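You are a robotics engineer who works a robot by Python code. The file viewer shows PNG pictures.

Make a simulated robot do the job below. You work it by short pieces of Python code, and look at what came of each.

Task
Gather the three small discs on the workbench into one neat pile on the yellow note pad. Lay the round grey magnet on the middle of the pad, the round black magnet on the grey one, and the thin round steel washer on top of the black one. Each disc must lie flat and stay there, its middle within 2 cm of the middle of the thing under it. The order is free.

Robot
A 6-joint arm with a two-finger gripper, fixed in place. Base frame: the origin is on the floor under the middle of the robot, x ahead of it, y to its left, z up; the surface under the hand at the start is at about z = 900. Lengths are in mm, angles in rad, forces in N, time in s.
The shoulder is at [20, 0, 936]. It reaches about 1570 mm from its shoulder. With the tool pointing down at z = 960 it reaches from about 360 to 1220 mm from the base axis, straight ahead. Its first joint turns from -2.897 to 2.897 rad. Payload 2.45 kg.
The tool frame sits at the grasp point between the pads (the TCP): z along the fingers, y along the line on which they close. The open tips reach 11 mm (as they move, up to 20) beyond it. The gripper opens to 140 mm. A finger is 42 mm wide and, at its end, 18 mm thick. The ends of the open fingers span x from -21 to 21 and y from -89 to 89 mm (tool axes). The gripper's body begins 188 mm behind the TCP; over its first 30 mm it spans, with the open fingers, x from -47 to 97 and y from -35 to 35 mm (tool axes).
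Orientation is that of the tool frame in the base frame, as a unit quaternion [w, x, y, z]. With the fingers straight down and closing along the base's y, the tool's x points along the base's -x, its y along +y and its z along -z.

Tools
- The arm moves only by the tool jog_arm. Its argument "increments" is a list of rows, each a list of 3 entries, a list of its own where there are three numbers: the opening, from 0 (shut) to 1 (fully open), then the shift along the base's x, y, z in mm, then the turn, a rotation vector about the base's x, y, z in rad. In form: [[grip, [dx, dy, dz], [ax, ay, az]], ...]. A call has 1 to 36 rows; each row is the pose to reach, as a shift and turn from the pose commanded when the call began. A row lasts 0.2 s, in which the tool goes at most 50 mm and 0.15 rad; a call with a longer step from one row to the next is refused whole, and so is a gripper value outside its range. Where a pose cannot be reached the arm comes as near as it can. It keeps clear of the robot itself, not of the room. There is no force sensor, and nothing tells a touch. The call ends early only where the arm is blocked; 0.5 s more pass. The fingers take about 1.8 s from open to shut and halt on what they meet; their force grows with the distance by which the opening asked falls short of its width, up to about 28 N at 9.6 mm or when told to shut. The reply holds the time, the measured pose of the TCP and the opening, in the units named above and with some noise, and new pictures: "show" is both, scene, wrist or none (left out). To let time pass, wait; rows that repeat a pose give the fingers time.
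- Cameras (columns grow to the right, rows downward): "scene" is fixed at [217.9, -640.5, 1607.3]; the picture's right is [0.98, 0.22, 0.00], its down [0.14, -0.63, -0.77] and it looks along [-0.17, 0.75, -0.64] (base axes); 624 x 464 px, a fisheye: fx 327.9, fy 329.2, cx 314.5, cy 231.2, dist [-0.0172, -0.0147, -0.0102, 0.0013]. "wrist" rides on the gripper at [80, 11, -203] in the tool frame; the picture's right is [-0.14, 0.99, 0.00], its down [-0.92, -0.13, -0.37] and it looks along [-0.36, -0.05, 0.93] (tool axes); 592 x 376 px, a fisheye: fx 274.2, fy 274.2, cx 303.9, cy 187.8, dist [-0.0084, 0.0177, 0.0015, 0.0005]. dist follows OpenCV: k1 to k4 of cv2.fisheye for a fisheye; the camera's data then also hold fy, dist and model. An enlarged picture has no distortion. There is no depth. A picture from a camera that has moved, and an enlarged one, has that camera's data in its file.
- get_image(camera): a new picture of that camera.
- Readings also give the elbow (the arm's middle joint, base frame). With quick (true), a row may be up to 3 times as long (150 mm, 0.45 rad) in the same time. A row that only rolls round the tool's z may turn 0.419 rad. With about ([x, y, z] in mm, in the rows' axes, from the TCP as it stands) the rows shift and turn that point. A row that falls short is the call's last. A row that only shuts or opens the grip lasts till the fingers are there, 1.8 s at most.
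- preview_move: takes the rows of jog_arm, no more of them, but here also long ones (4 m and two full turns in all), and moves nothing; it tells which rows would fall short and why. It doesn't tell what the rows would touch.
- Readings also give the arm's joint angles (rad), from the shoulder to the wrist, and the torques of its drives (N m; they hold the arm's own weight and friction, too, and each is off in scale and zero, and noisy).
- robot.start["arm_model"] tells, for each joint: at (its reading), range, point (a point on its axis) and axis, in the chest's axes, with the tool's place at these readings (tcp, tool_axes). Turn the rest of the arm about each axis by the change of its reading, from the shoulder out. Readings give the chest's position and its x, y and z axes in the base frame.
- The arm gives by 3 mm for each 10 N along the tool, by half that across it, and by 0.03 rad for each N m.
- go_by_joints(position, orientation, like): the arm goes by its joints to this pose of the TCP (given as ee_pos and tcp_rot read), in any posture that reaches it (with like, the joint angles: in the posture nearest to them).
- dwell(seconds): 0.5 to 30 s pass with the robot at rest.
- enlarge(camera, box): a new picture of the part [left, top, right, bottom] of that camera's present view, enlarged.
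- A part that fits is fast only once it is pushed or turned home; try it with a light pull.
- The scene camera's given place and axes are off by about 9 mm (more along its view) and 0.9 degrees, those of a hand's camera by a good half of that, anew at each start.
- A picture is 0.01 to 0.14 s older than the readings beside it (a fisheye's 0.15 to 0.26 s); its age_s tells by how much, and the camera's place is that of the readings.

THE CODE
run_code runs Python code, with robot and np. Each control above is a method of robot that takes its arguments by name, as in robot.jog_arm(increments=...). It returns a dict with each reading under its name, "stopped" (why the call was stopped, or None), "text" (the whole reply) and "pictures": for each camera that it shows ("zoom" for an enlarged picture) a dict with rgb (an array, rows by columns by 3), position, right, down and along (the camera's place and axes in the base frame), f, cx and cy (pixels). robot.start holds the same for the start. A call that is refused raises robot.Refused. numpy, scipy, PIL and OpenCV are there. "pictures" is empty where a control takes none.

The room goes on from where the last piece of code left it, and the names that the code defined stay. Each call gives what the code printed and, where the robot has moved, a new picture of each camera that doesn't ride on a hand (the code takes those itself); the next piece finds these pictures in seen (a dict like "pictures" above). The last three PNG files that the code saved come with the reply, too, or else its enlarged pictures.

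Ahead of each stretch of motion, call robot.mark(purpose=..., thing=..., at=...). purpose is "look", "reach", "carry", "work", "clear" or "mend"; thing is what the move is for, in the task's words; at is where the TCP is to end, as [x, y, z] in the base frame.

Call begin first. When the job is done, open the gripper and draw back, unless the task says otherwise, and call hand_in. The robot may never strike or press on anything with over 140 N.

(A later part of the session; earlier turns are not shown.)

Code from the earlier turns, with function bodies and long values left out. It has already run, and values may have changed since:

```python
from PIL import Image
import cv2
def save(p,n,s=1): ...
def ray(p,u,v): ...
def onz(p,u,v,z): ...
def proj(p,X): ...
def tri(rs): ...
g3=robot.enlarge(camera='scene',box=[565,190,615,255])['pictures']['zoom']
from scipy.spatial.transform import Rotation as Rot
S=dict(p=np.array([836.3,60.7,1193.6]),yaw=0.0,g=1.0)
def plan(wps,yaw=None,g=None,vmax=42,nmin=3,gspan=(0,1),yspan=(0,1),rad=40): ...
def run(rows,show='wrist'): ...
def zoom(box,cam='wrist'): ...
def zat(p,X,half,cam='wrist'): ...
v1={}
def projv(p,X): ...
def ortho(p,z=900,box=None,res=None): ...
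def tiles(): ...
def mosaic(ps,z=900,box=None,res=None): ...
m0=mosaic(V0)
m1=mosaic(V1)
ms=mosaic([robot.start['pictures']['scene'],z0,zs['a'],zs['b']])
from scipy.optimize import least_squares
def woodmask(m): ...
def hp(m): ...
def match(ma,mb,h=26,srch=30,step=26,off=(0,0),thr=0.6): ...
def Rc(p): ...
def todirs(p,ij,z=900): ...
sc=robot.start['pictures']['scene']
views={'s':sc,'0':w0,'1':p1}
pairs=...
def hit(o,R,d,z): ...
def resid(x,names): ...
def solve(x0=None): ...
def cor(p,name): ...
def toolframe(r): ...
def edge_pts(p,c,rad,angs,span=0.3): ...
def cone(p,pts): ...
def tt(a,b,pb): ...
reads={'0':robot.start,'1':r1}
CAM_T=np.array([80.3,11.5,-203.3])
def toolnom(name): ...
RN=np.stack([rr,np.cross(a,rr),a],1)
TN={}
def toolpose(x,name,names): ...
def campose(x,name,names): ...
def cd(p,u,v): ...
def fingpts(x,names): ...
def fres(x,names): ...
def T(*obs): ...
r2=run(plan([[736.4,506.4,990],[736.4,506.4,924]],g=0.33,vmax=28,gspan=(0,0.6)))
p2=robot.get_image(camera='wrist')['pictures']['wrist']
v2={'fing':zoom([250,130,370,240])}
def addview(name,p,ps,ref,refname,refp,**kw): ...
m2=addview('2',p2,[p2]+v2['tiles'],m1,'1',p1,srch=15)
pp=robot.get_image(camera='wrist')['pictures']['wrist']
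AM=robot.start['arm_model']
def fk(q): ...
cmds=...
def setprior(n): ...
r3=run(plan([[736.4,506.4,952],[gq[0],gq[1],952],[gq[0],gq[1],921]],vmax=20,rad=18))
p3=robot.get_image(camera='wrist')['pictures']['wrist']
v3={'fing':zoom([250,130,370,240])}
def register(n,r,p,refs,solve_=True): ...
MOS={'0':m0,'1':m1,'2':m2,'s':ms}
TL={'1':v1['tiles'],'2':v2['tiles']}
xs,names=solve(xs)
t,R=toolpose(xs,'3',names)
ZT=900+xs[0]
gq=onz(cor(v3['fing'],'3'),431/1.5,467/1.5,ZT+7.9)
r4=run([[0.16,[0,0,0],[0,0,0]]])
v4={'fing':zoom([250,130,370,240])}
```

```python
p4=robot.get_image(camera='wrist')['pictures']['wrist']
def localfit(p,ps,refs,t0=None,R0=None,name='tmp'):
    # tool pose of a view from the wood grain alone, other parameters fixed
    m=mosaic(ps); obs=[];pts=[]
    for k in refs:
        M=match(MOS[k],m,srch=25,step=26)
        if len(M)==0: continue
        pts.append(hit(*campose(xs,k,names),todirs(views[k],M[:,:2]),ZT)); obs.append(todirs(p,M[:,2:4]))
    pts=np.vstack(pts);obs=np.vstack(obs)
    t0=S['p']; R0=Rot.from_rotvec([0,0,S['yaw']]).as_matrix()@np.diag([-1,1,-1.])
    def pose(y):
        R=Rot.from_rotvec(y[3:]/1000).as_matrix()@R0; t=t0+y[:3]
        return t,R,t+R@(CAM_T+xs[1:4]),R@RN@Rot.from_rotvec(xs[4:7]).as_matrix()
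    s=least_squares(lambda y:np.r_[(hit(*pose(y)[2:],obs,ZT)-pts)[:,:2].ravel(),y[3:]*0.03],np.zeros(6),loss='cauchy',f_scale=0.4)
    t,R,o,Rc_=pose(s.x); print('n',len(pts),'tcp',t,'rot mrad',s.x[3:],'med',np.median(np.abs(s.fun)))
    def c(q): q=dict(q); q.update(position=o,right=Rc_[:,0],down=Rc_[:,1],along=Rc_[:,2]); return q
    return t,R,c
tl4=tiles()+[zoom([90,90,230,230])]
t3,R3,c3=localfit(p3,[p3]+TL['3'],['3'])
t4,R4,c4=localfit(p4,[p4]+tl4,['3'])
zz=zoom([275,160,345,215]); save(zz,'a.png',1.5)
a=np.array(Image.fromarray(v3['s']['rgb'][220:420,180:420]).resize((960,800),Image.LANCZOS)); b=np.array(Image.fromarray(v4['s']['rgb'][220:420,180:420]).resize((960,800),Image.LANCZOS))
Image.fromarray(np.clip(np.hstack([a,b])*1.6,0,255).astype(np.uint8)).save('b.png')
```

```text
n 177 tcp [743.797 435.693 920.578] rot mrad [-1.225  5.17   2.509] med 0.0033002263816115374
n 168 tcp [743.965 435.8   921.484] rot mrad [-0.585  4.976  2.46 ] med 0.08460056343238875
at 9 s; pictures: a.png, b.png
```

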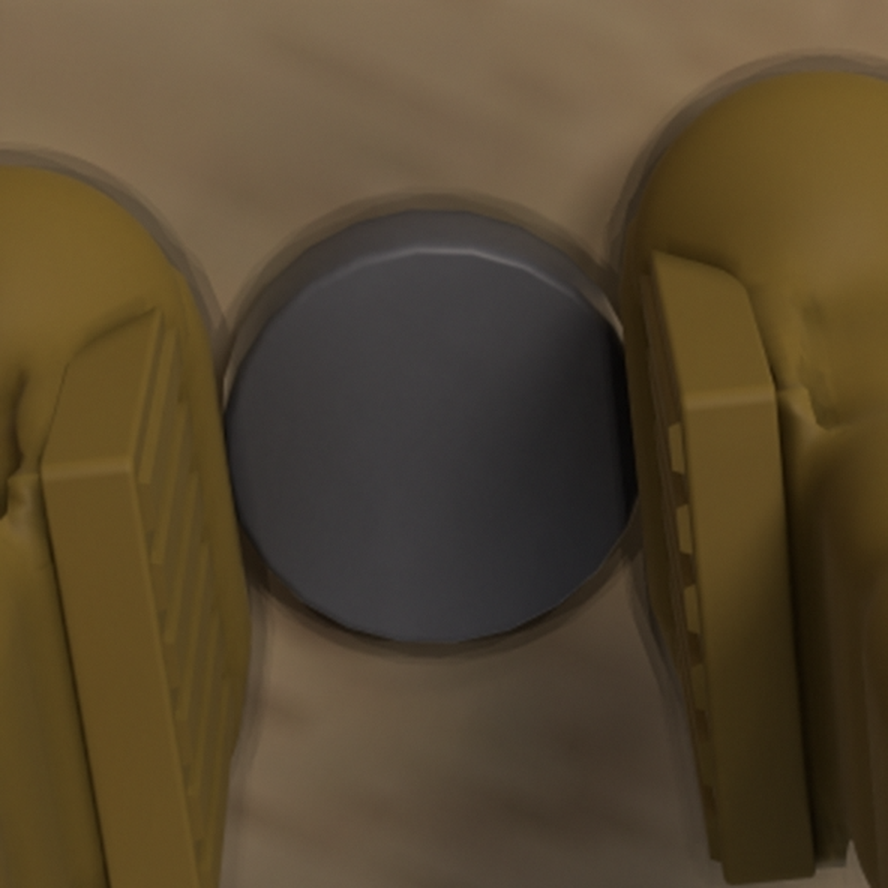

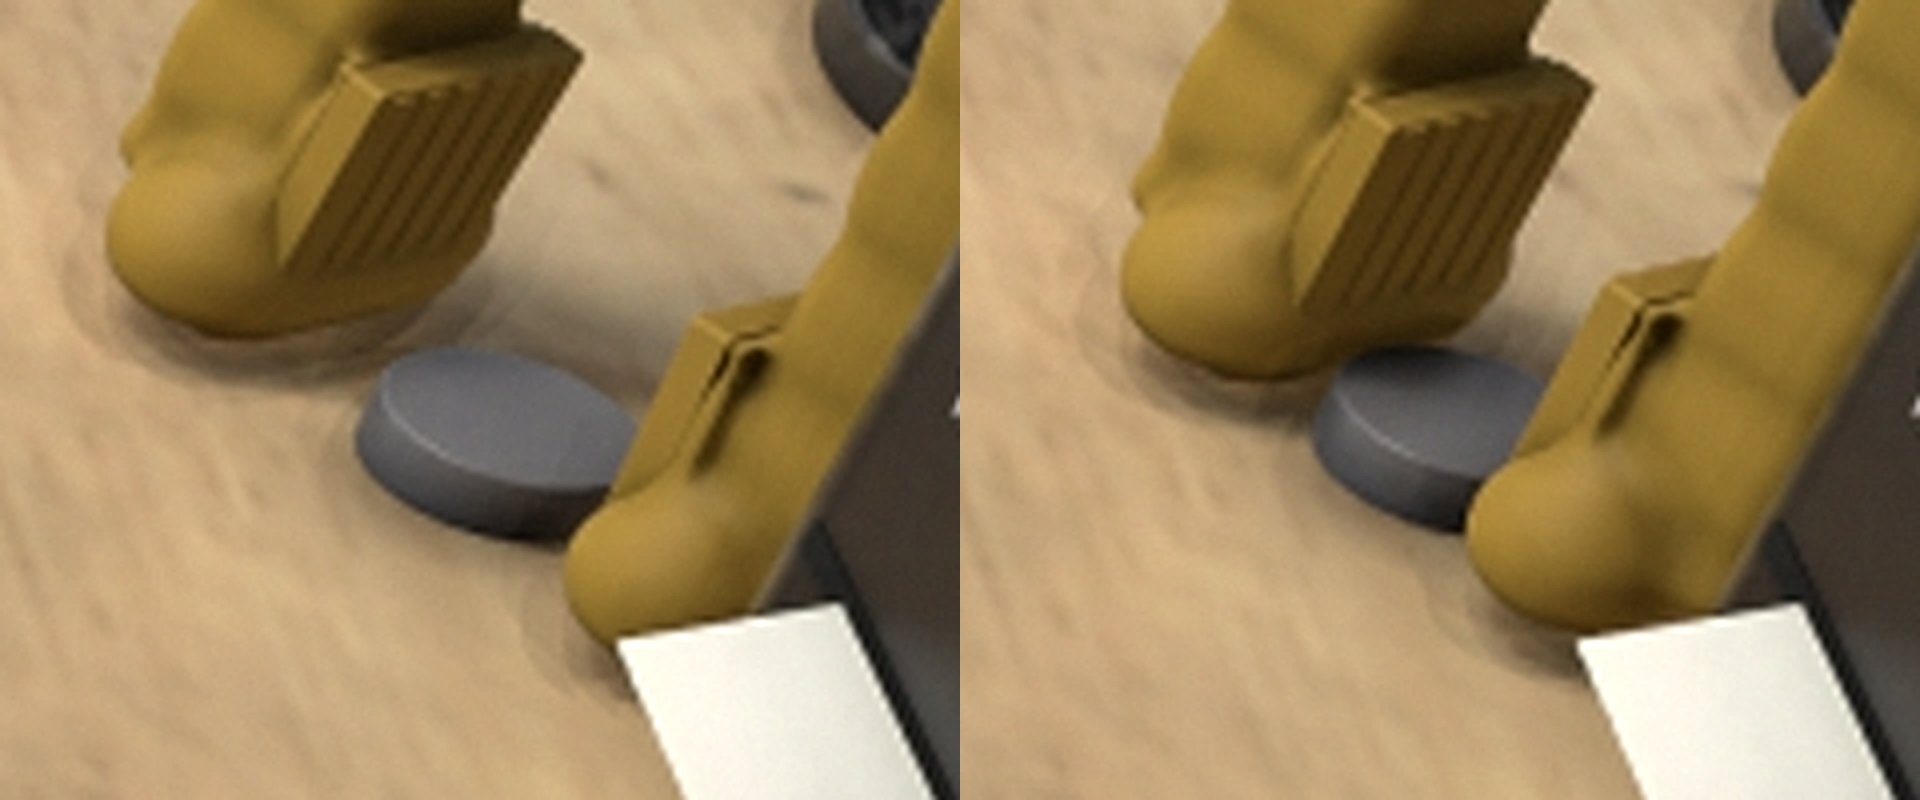

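```python
robot.mark(purpose='carry',thing='round grey magnet',at=[563,402,931])
r5=run(plan([S['p']+[0,0,20],S['p']+[-20,-3,40]],vmax=14,rad=15))
p5=robot.get_image(camera='wrist')['pictures']['wrist']; save(p5,'a.png',1.5)
zz5=zoom([275,160,345,215]); save(zz5,'b.png',1.5)
s5=zat(cor(sc,'s'),S['p']-[0,0,15],15,'scene'); save(s5,'c.png',1.5)
```

```text
cmd [723.355 432.35  961.   ] 0.55 | ee [723.1, 432.2, 960.7] [0.0, -0.271, 0.962, -0.001] gap 22.2 stopped None t 10.6
  q [-0.552, 0.442, 0.0, 1.721, -0.002, 0.979, 0.002] tau [7.5, -71.95, 0.55, -25.82, 0.52, -0.9, -0.11]
at 11 s; pictures: scene, a.png, b.png, c.png
```

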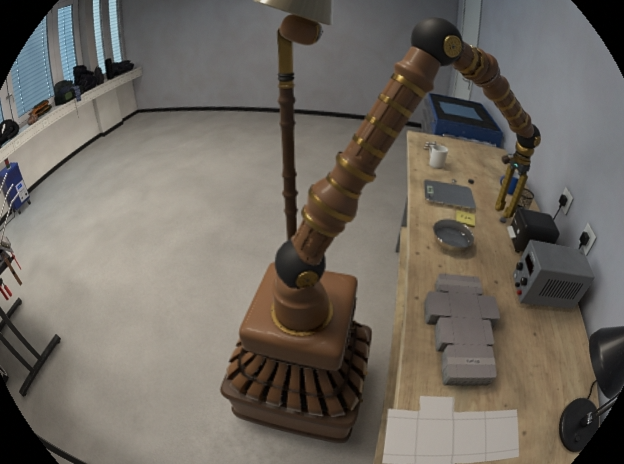

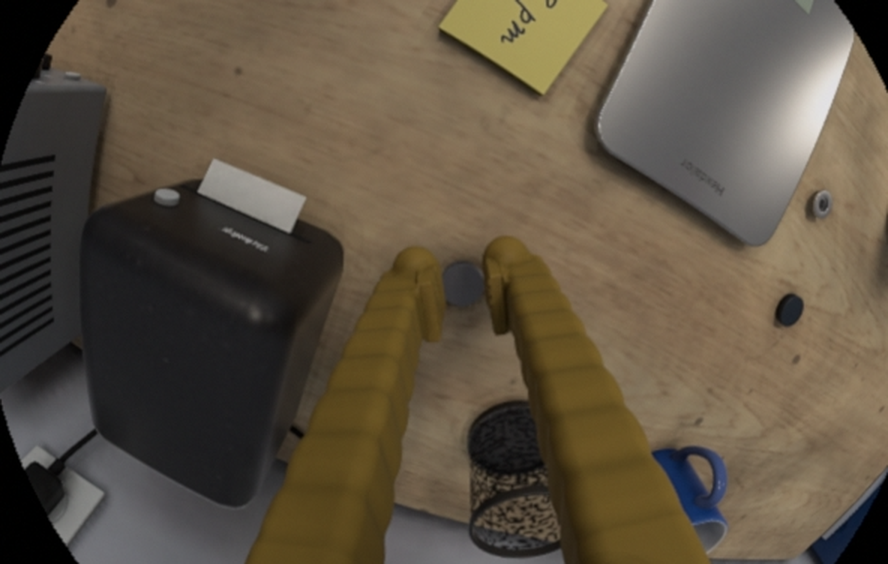

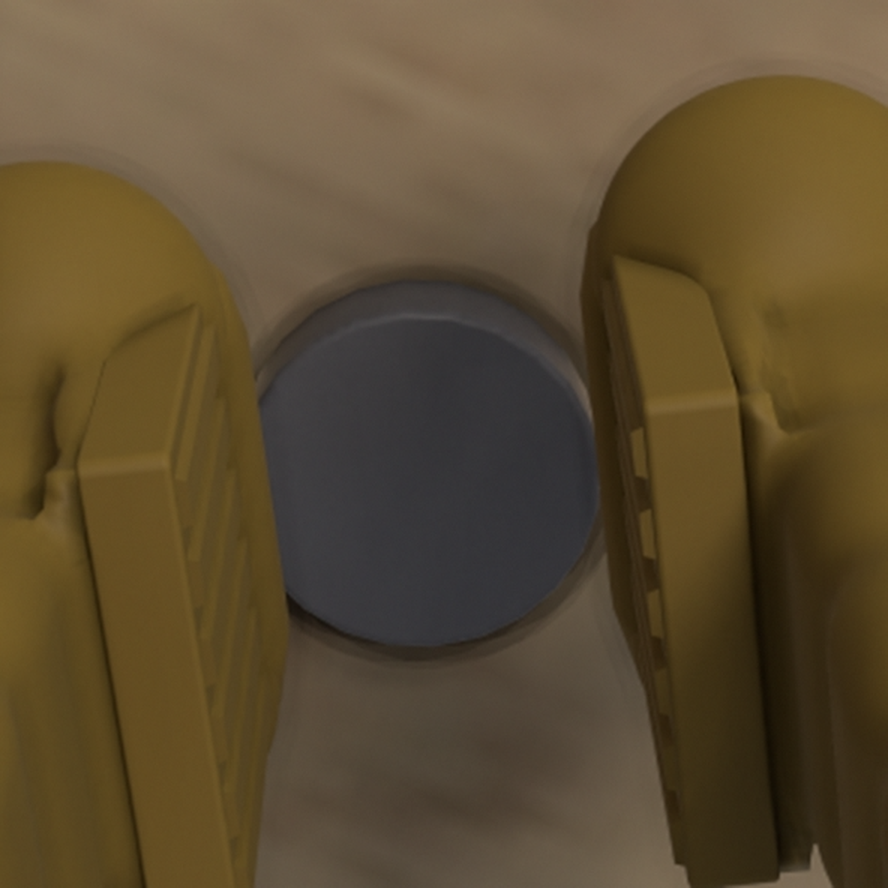

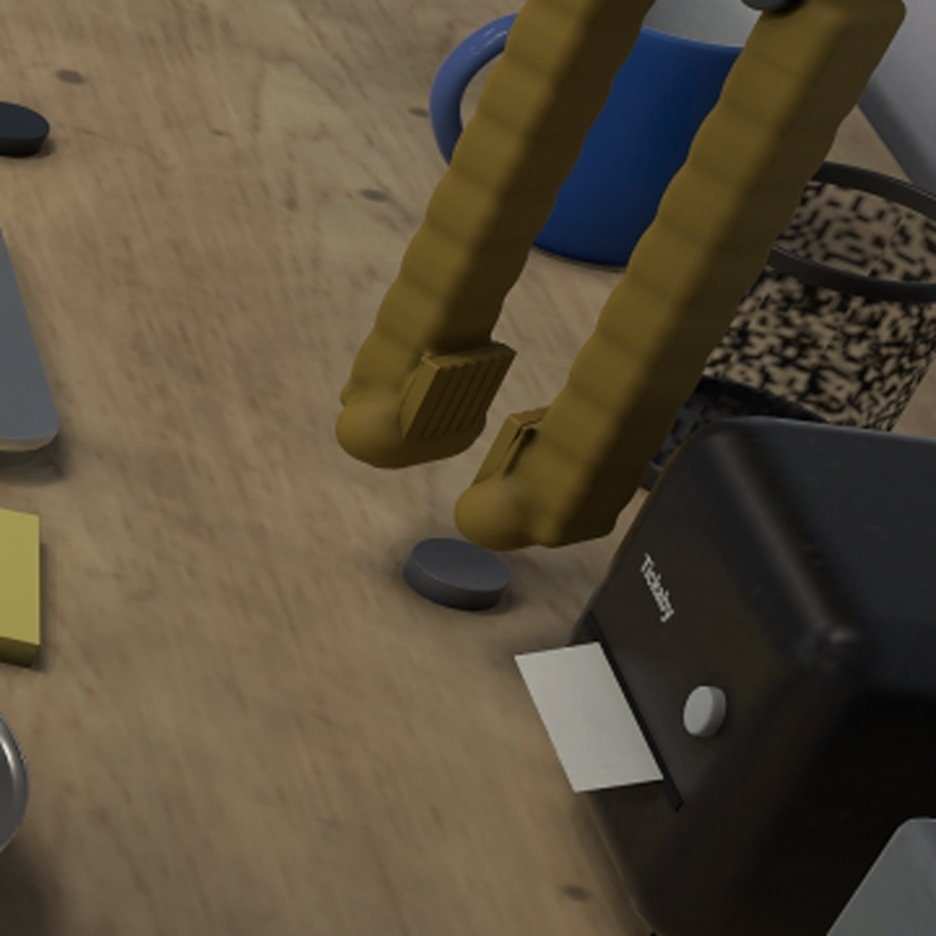

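```python
register('5',r5,p5,['1','0'])
xs,names=solve(xs); ZT=900+xs[0]
gq=onz(cor(zz5,'5'),421/1.5,481/1.5,ZT+7.9); print(gq, T((zz5,'5',421/1.5,481/1.5),(s5,'s',458/1.5,564/1.5)))
print('fk rise',fk(r4['joint angles'])[0]-fk(r3['joint angles'])[0])
robot.mark(purpose='mend',thing='round grey magnet',at=[gq[0],gq[1],917.5])
r6=run(plan([[gq[0]-0.3,gq[1]-0.3,948],[gq[0]-0.3,gq[1]-0.3,917.5]],g=0.32,gspan=(0,0.3),vmax=10,rad=12))
p6=robot.get_image(camera='wrist')['pictures']['wrist']
tl6=tiles()+[zoom([90,90,230,230])]
t6,R6,c6=localfit(p6,[p6]+tl6,['3']); print('fk',fk(r6['joint angles'])[0],fk(r3['joint angles'])[0])
f6=zoom([250,130,370,240]); save(f6,'b.png',1.5)
s6=zat(cor(sc,'s'),[742,436,915],15,'scene')
b=np.array(Image.fromarray(s6['rgb'][220:420,180:420]).resize((960,800),Image.LANCZOS))
Image.fromarray(np.clip(np.hstack([a,b])*1.6,0,255).astype(np.uint8)).save('c.png')
```

```text
table 900.3632212838816 +- 2.3975411893394285
he t [ 2.602 -3.23   0.692] [0.552 0.503 2.363] r(deg) [ 0.583 -0.244 -0.99 ] [0.068 0.064 0.105]
scene [-6.555 -1.474 -0.373] [ 0.366 -0.503 -0.722]
[[-0.527  0.702  0.182 -1.551 -1.226  1.479]
 [ 0.499 -1.438  1.289 -2.89   0.257 -1.382]
 [-0.571  0.052 -0.223  0.049  0.362 -0.012]
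 [-0.267  0.317 -0.151  1.529  2.111  0.754]
 [ 0.994  0.379 -1.128  0.895 -0.4    0.951]]
0 1 184 0.21086621679725615
1 s 214 0.26166860770999495
0 s 225 0.31222780625812163
1 2 178 0.2526688730189987
0 2 141 0.3268080792211974
1 3 73 0.22259262595721094
0 3 74 0.2825799085301739
1 5 104 0.2583910991443772
0 5 97 0.2923438492581595
[739.916 439.385 908.263] (array([739.695, 439.423, 908.296]), array([0.2, 0.2]), np.float64(7.93))
fk rise [-0.678  0.498  2.166]
cmd [739.616 439.085 917.5  ] 0.55 | ee [740.6, 438.7, 919.6] [-0.001, -0.272, 0.962, -0.001] gap 44.2 stopped None t 12.6
  q [-0.548, 0.494, 0.0, 1.717, 0.0, 0.932, -0.003] tau [7.25, -68.79, 0.92, -20.93, 0.51, -1.55, -0.14]
n 174 tcp [739.508 439.328 920.205] rot mrad [-1.033  2.754  1.87 ] med 0.06809958778148939
fk [739.972 439.505 919.833] [744.737 435.479 921.439]
at 13 s; pictures: scene, b.png, c.png
```

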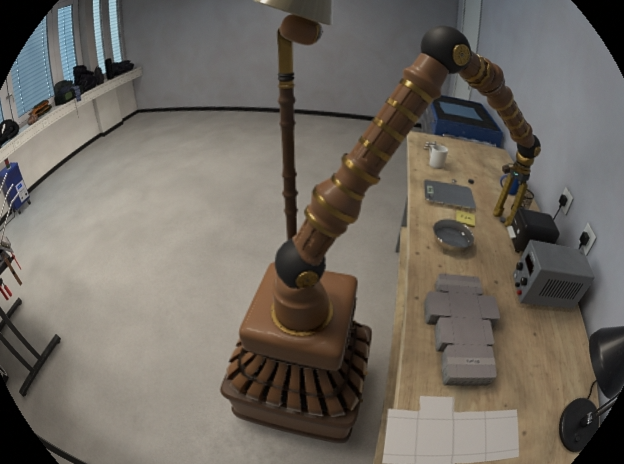

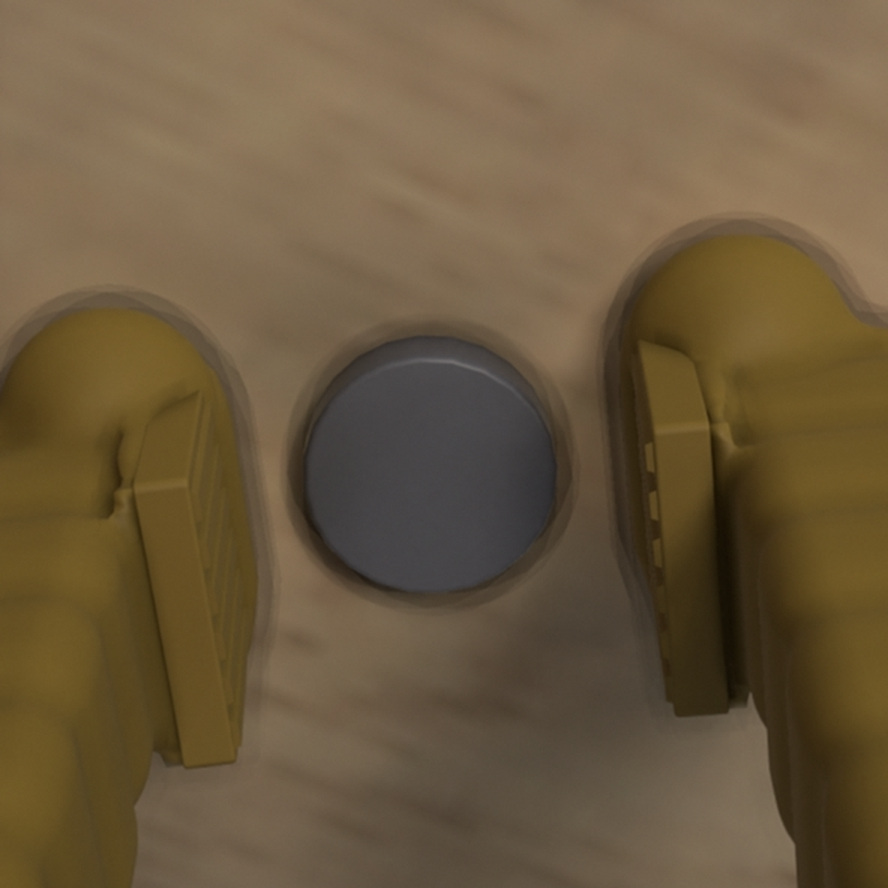

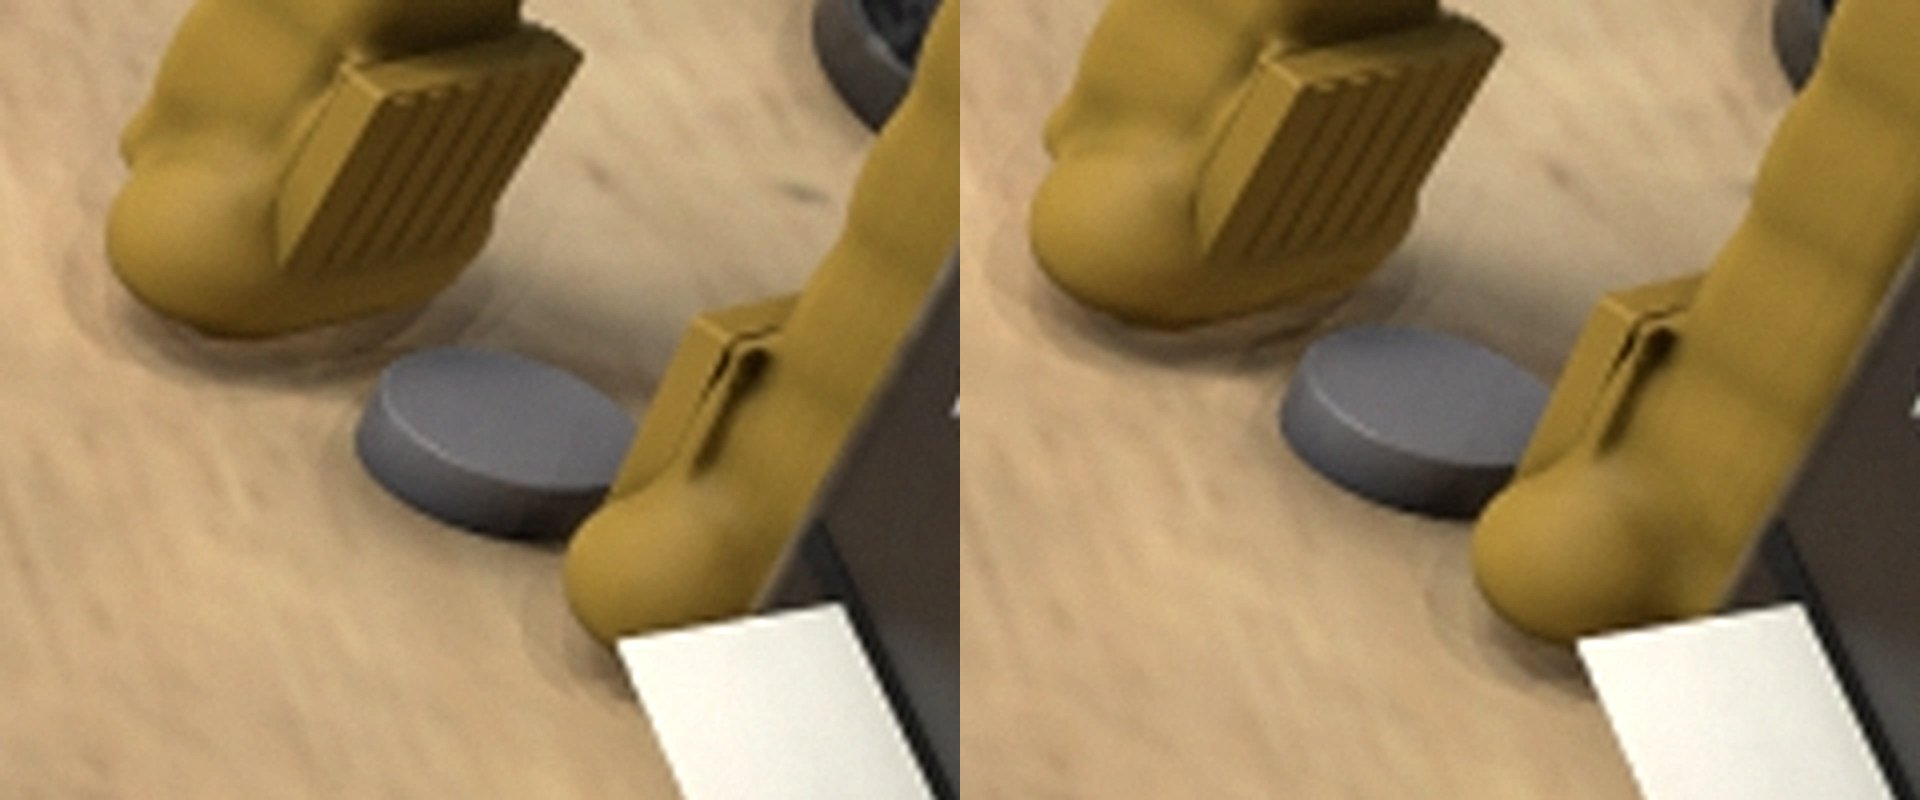

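```python
robot.mark(purpose='mend',thing='round grey magnet',at=list(map(float,S['p'])))
r7=run([[0.187,[0,0,0],[0,0,0]],[0.187,[0,0,0],[0,0,0]]])
p7=robot.get_image(camera='wrist')['pictures']['wrist']
tl7=tiles()+[zoom([90,90,230,230])]
t7,R7,c7=localfit(p7,[p7]+tl7,['3']); print('fk',fk(r7['joint angles'])[0])
zz7=zoom([275,160,345,215]); save(zz7,'b.png',1.5); print(zz7['f'])
```

```text
cmd [739.616 439.085 917.5  ] 0.55 | ee [740.7, 438.5, 920.0] [0.001, -0.273, 0.962, 0.0] gap 28.0 stopped None t 14.0
  q [-0.548, 0.492, 0.0, 1.719, 0.002, 0.93, -0.005] tau [6.45, -68.97, 1.1, -19.54, 1.07, -0.53, -0.16]
n 175 tcp [739.543 439.057 920.656] rot mrad [ 1.767 -0.809  3.476] med 0.06164397066481797
fk [739.238 439.658 920.58 ]
2208.4
at 14 s; pictures: scene, b.png
```

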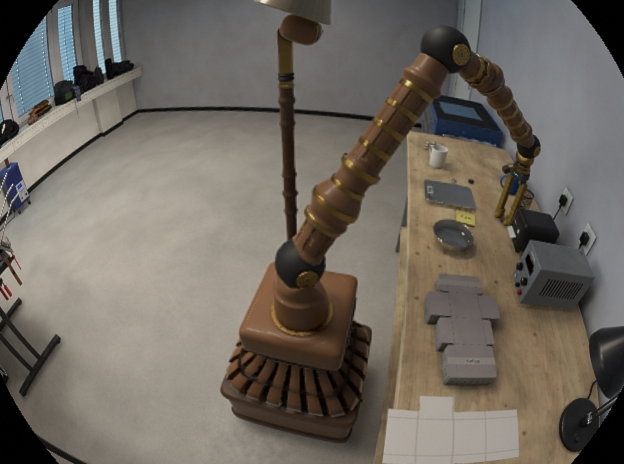

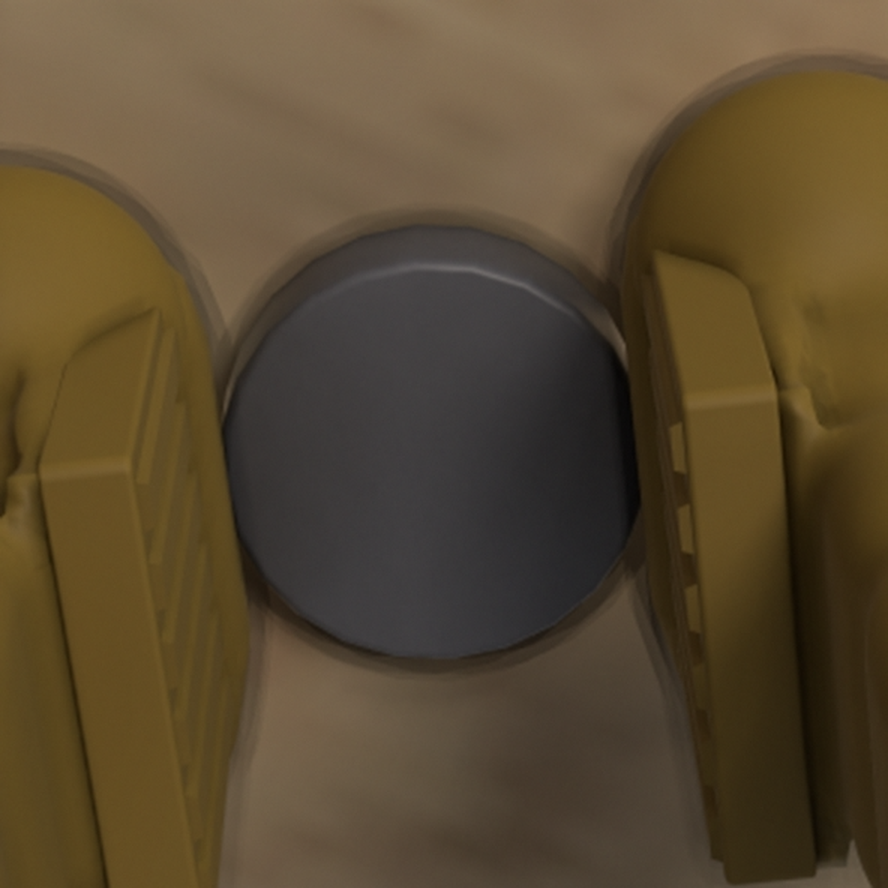

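```python
robot.mark(purpose='carry',thing='round grey magnet',at=[563,402,931])
r8=run(plan([S['p']+[0,0,18]],vmax=6))
zz8=zoom([275,160,345,215]); save(zz8,'b.png',1.5)
s8=zat(cor(sc,'s'),S['p']-[0,0,15],15,'scene'); save(s8,'c.png',1.5)
```

```text
cmd [739.616 439.085 935.5  ] 0.55 | ee [740.4, 439.1, 934.7] [0.0, -0.273, 0.962, 0.001] gap 25.8 stopped None t 15.5
  q [-0.548, 0.48, 0.0, 1.707, 0.002, 0.953, -0.007] tau [7.7, -75.15, 0.72, -25.98, 0.52, -0.85, -0.09]
at 16 s; pictures: scene, b.png, c.png
```

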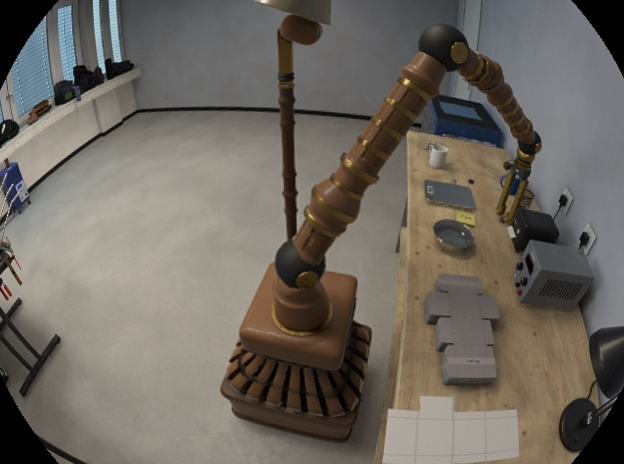

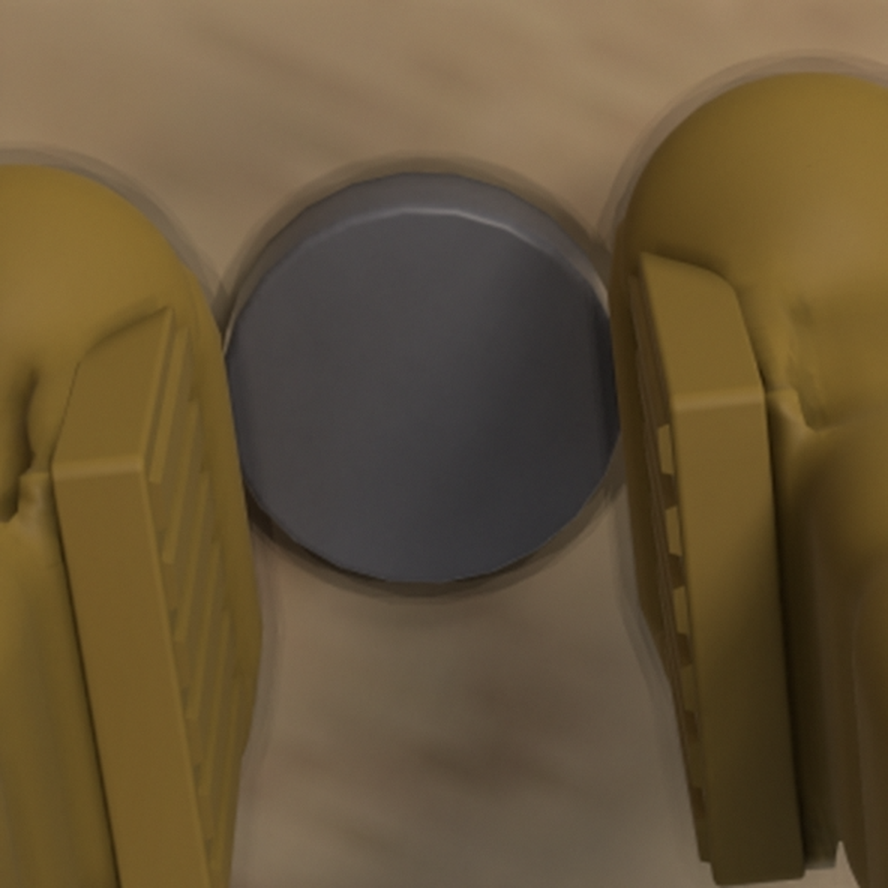

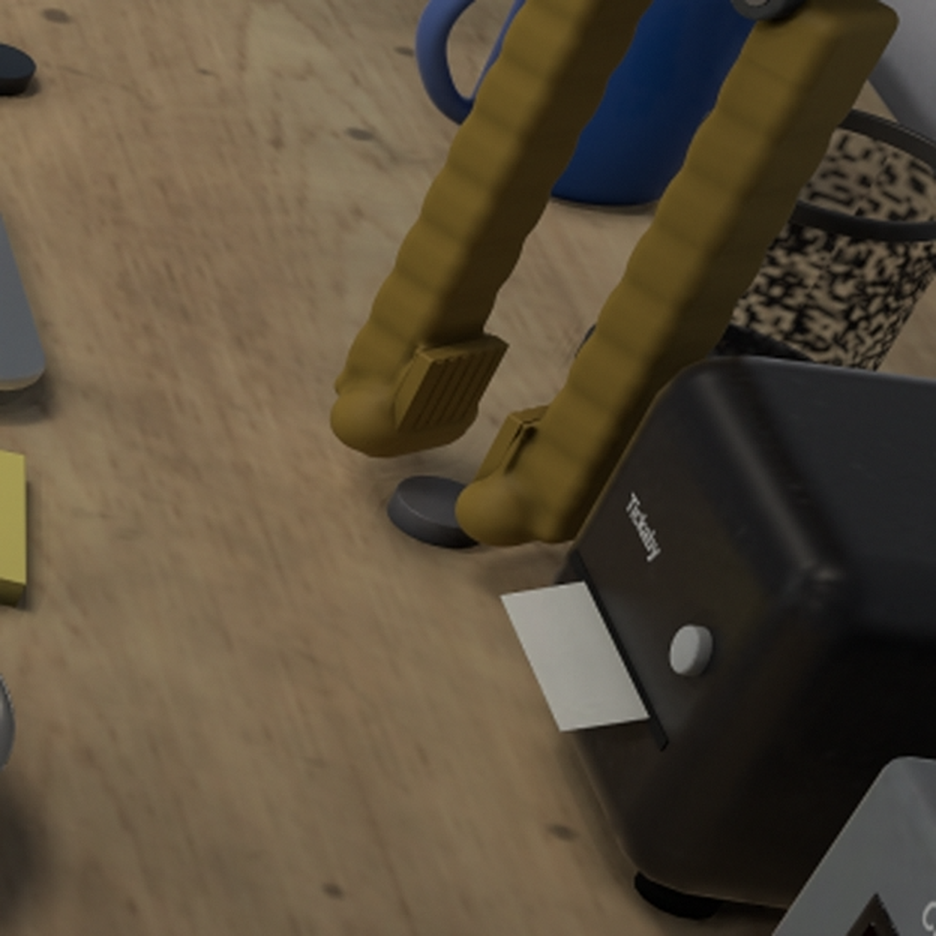

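```python
p8=robot.get_image(camera='wrist')['pictures']['wrist']
tl8=tiles()+[zoom([90,90,230,230])]
t8,R8,c8=localfit(p8,[p8]+tl8,['3'])
print('before',onz(c7(zz7),432/1.5,460/1.5,ZT+7.9),'after',onz(c8(zz8),424/1.5,394/1.5,ZT+7.9))
def toolcam(q):
    q=dict(q); R=RN@Rot.from_rotvec(xs[4:7]).as_matrix(); q.update(position=CAM_T+xs[1:4],right=R[:,0],down=R[:,1],along=R[:,2]); return q
L=zoom([272,165,302,220]); Rr=zoom([318,160,348,215])
def enh(p,n,s=1.5):
    g=p['rgb'].astype(np.float32)[...,:2].mean(2); g=cv2.resize(g,None,fx=s,fy=s,interpolation=cv2.INTER_CUBIC)
    g=cv2.createCLAHE(6,(6,6)).apply(np.uint8(np.clip(g*2,0,255))); Image.fromarray(g).save(n)
enh(L,'a.png');enh(Rr,'b.png')
print([(q['f'],q['cx'],q['cy']) for q in(L,Rr,zz8)])
q=dict(g3); q['rgb']=g3['rgb'][160:300,30:240]; enh(q,'c.png',5)
```

```text
n 158 tcp [738.983 439.954 935.248] rot mrad [1.761 1.539 3.385] med 0.06332663557969909
before [739.508 439.287 908.263] after [739.489 439.962 908.263]
[(2208.4, 433.3, 257.7), (2208.4, 59.5, 298.4), (2208.4, 245.9, 298.4)]
at 16 s; pictures: a.png, b.png, c.png
```

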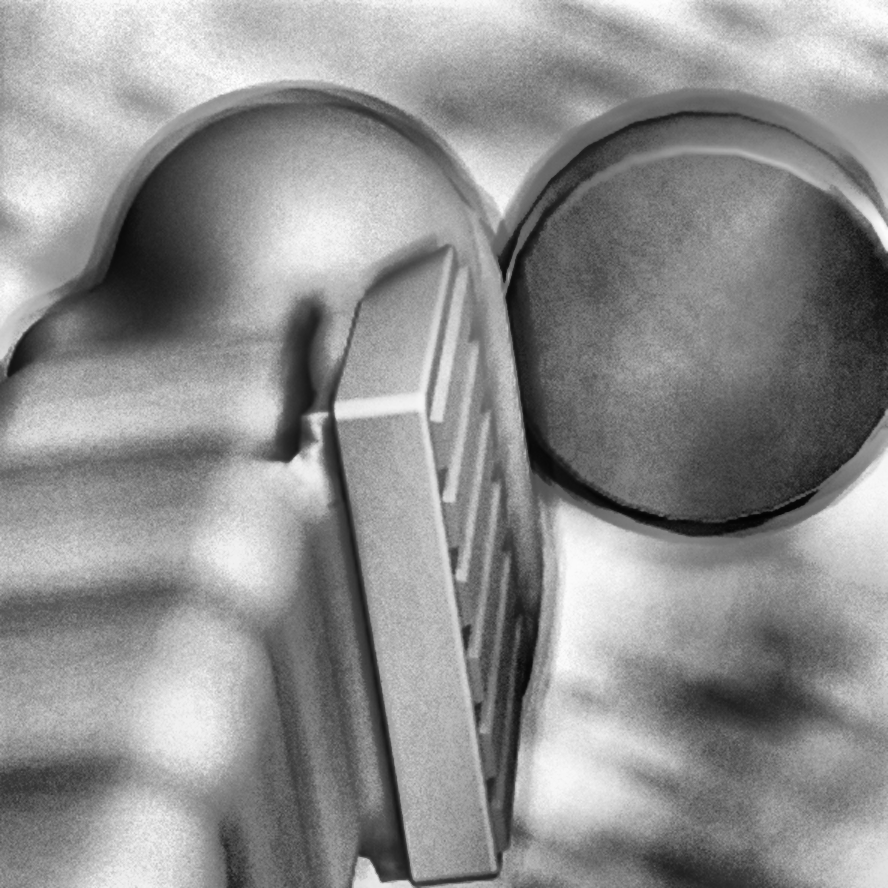

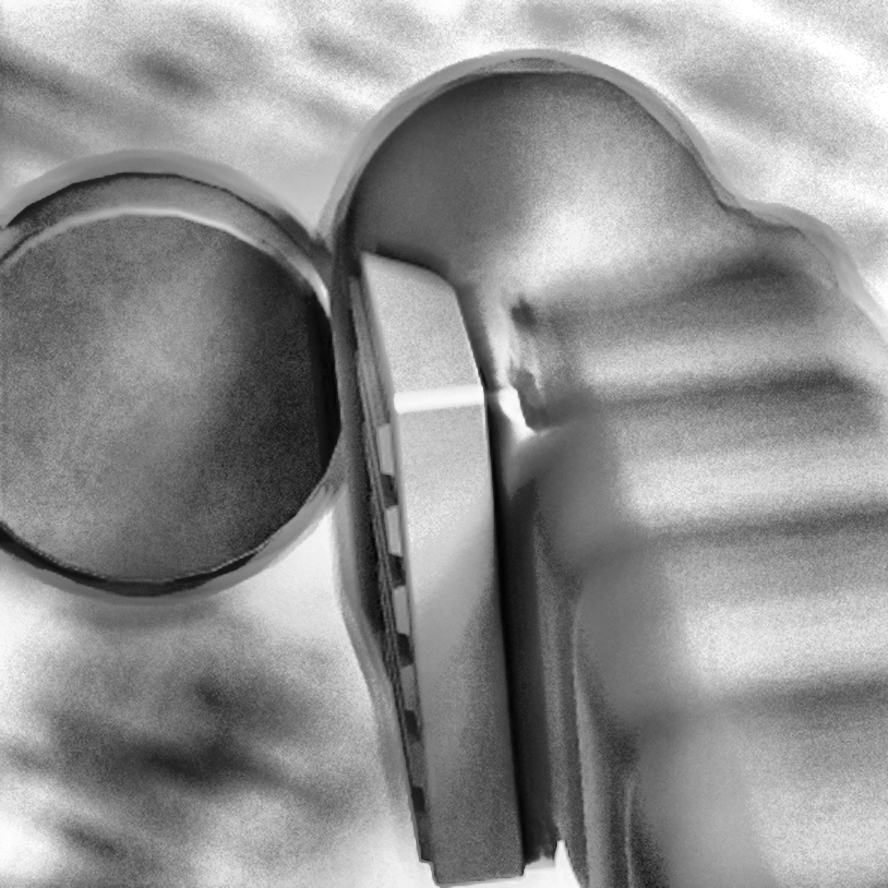

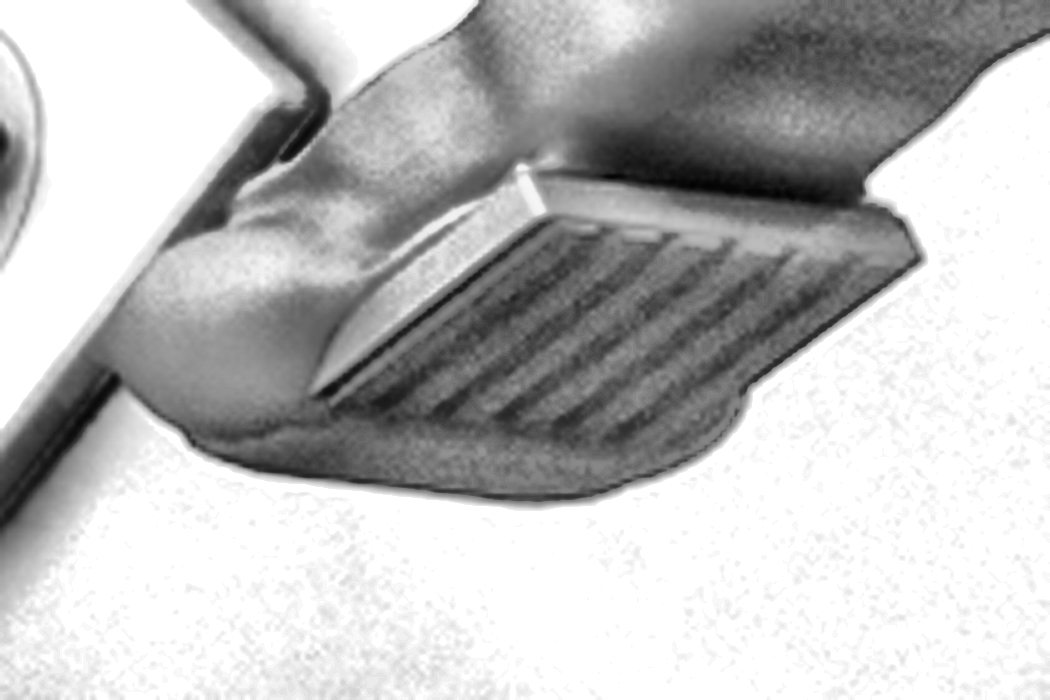

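```python
def toolortho(p,z,box=(-24,24,-26,26),res=0.05):
    q=toolcam(p); xs_=np.arange(box[1],box[0],-res); ys_=np.arange(box[2],box[3],res)
    G=np.stack(list(np.meshgrid(xs_,ys_,indexing='ij'))+[np.full((len(xs_),len(ys_)),float(z))],-1)
    uv=projv(q,G).astype(np.float32); im=cv2.remap(p['rgb'],uv[...,0],uv[...,1],cv2.INTER_CUBIC)
    im=np.clip(im*1.7,0,255).astype(np.uint8)
    for y in range(-20,21,5):
        j=int((y-box[2])/res); cv2.line(im,(j,0),(j,14),(255,0,0),1); cv2.putText(im,str(y),(j+2,26),0,0.45,(255,0,0))
    for x in range(-20,21,5):
        i=int((box[1]-x)/res); cv2.line(im,(0,i),(14,i),(255,0,0),1); cv2.putText(im,str(x),(16,i+4),0,0.45,(255,0,0))
    return im
Image.fromarray(toolortho(zz7,t7[2]-ZT-7.9)).save('a.png')
Image.fromarray(toolortho(zz,921.8-ZT-7.9)).save('b.png')
Image.fromarray(toolortho(f6,t6[2]-ZT-7.9)).save('c.png')
def shift(a,b,box):
    x0,y0,x1,y1=box; A=a['rgb'].mean(2).astype(np.float32);B=b['rgb'].mean(2).astype(np.float32)
    c=cv2.matchTemplate(B[y0-8:y1+8,x0-40 if x0>40 else 0:x1+40],A[y0:y1,x0:x1],cv2.TM_CCOEFF_NORMED); i,j=np.unravel_index(c.argmax(),c.shape)
    return j-min(40,x0)+0.5*(c[i,j-1]-c[i,j+1])/(c[i,j-1]-2*c[i,j]+c[i,j+1])
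for n,q in (('zz',zz),('zz7',zz7),('zz5',zz5)):
    print(n,shift(zz8,q,(45,280,115,380)),shift(zz8,q,(440,240,520,340)))
tc=toolcam(zz5)
for a_,b_ in(((583,290),(612,600)),):
    for z in (7,9,11,13): print(z,onz(tc,a_[0]/1.5,a_[1]/1.5,z),onz(tc,b_[0]/1.5,b_[1]/1.5,z))
```

```text
zz -7.237122267484665 7.347977846860886
zz7 -8.303739964962006 8.357381045818329
zz5 17.25348401069641 -17.625143498182297
7 [12.847 11.792  7.   ] [-9.759 11.506  7.   ]
9 [12.179 11.826  9.   ] [-10.643  11.537   9.   ]
11 [11.51  11.859 11.   ] [-11.527  11.568  11.   ]
13 [10.842 11.893 13.   ] [-12.411  11.599  13.   ]
at 16 s; pictures: a.png, b.png, c.png
```

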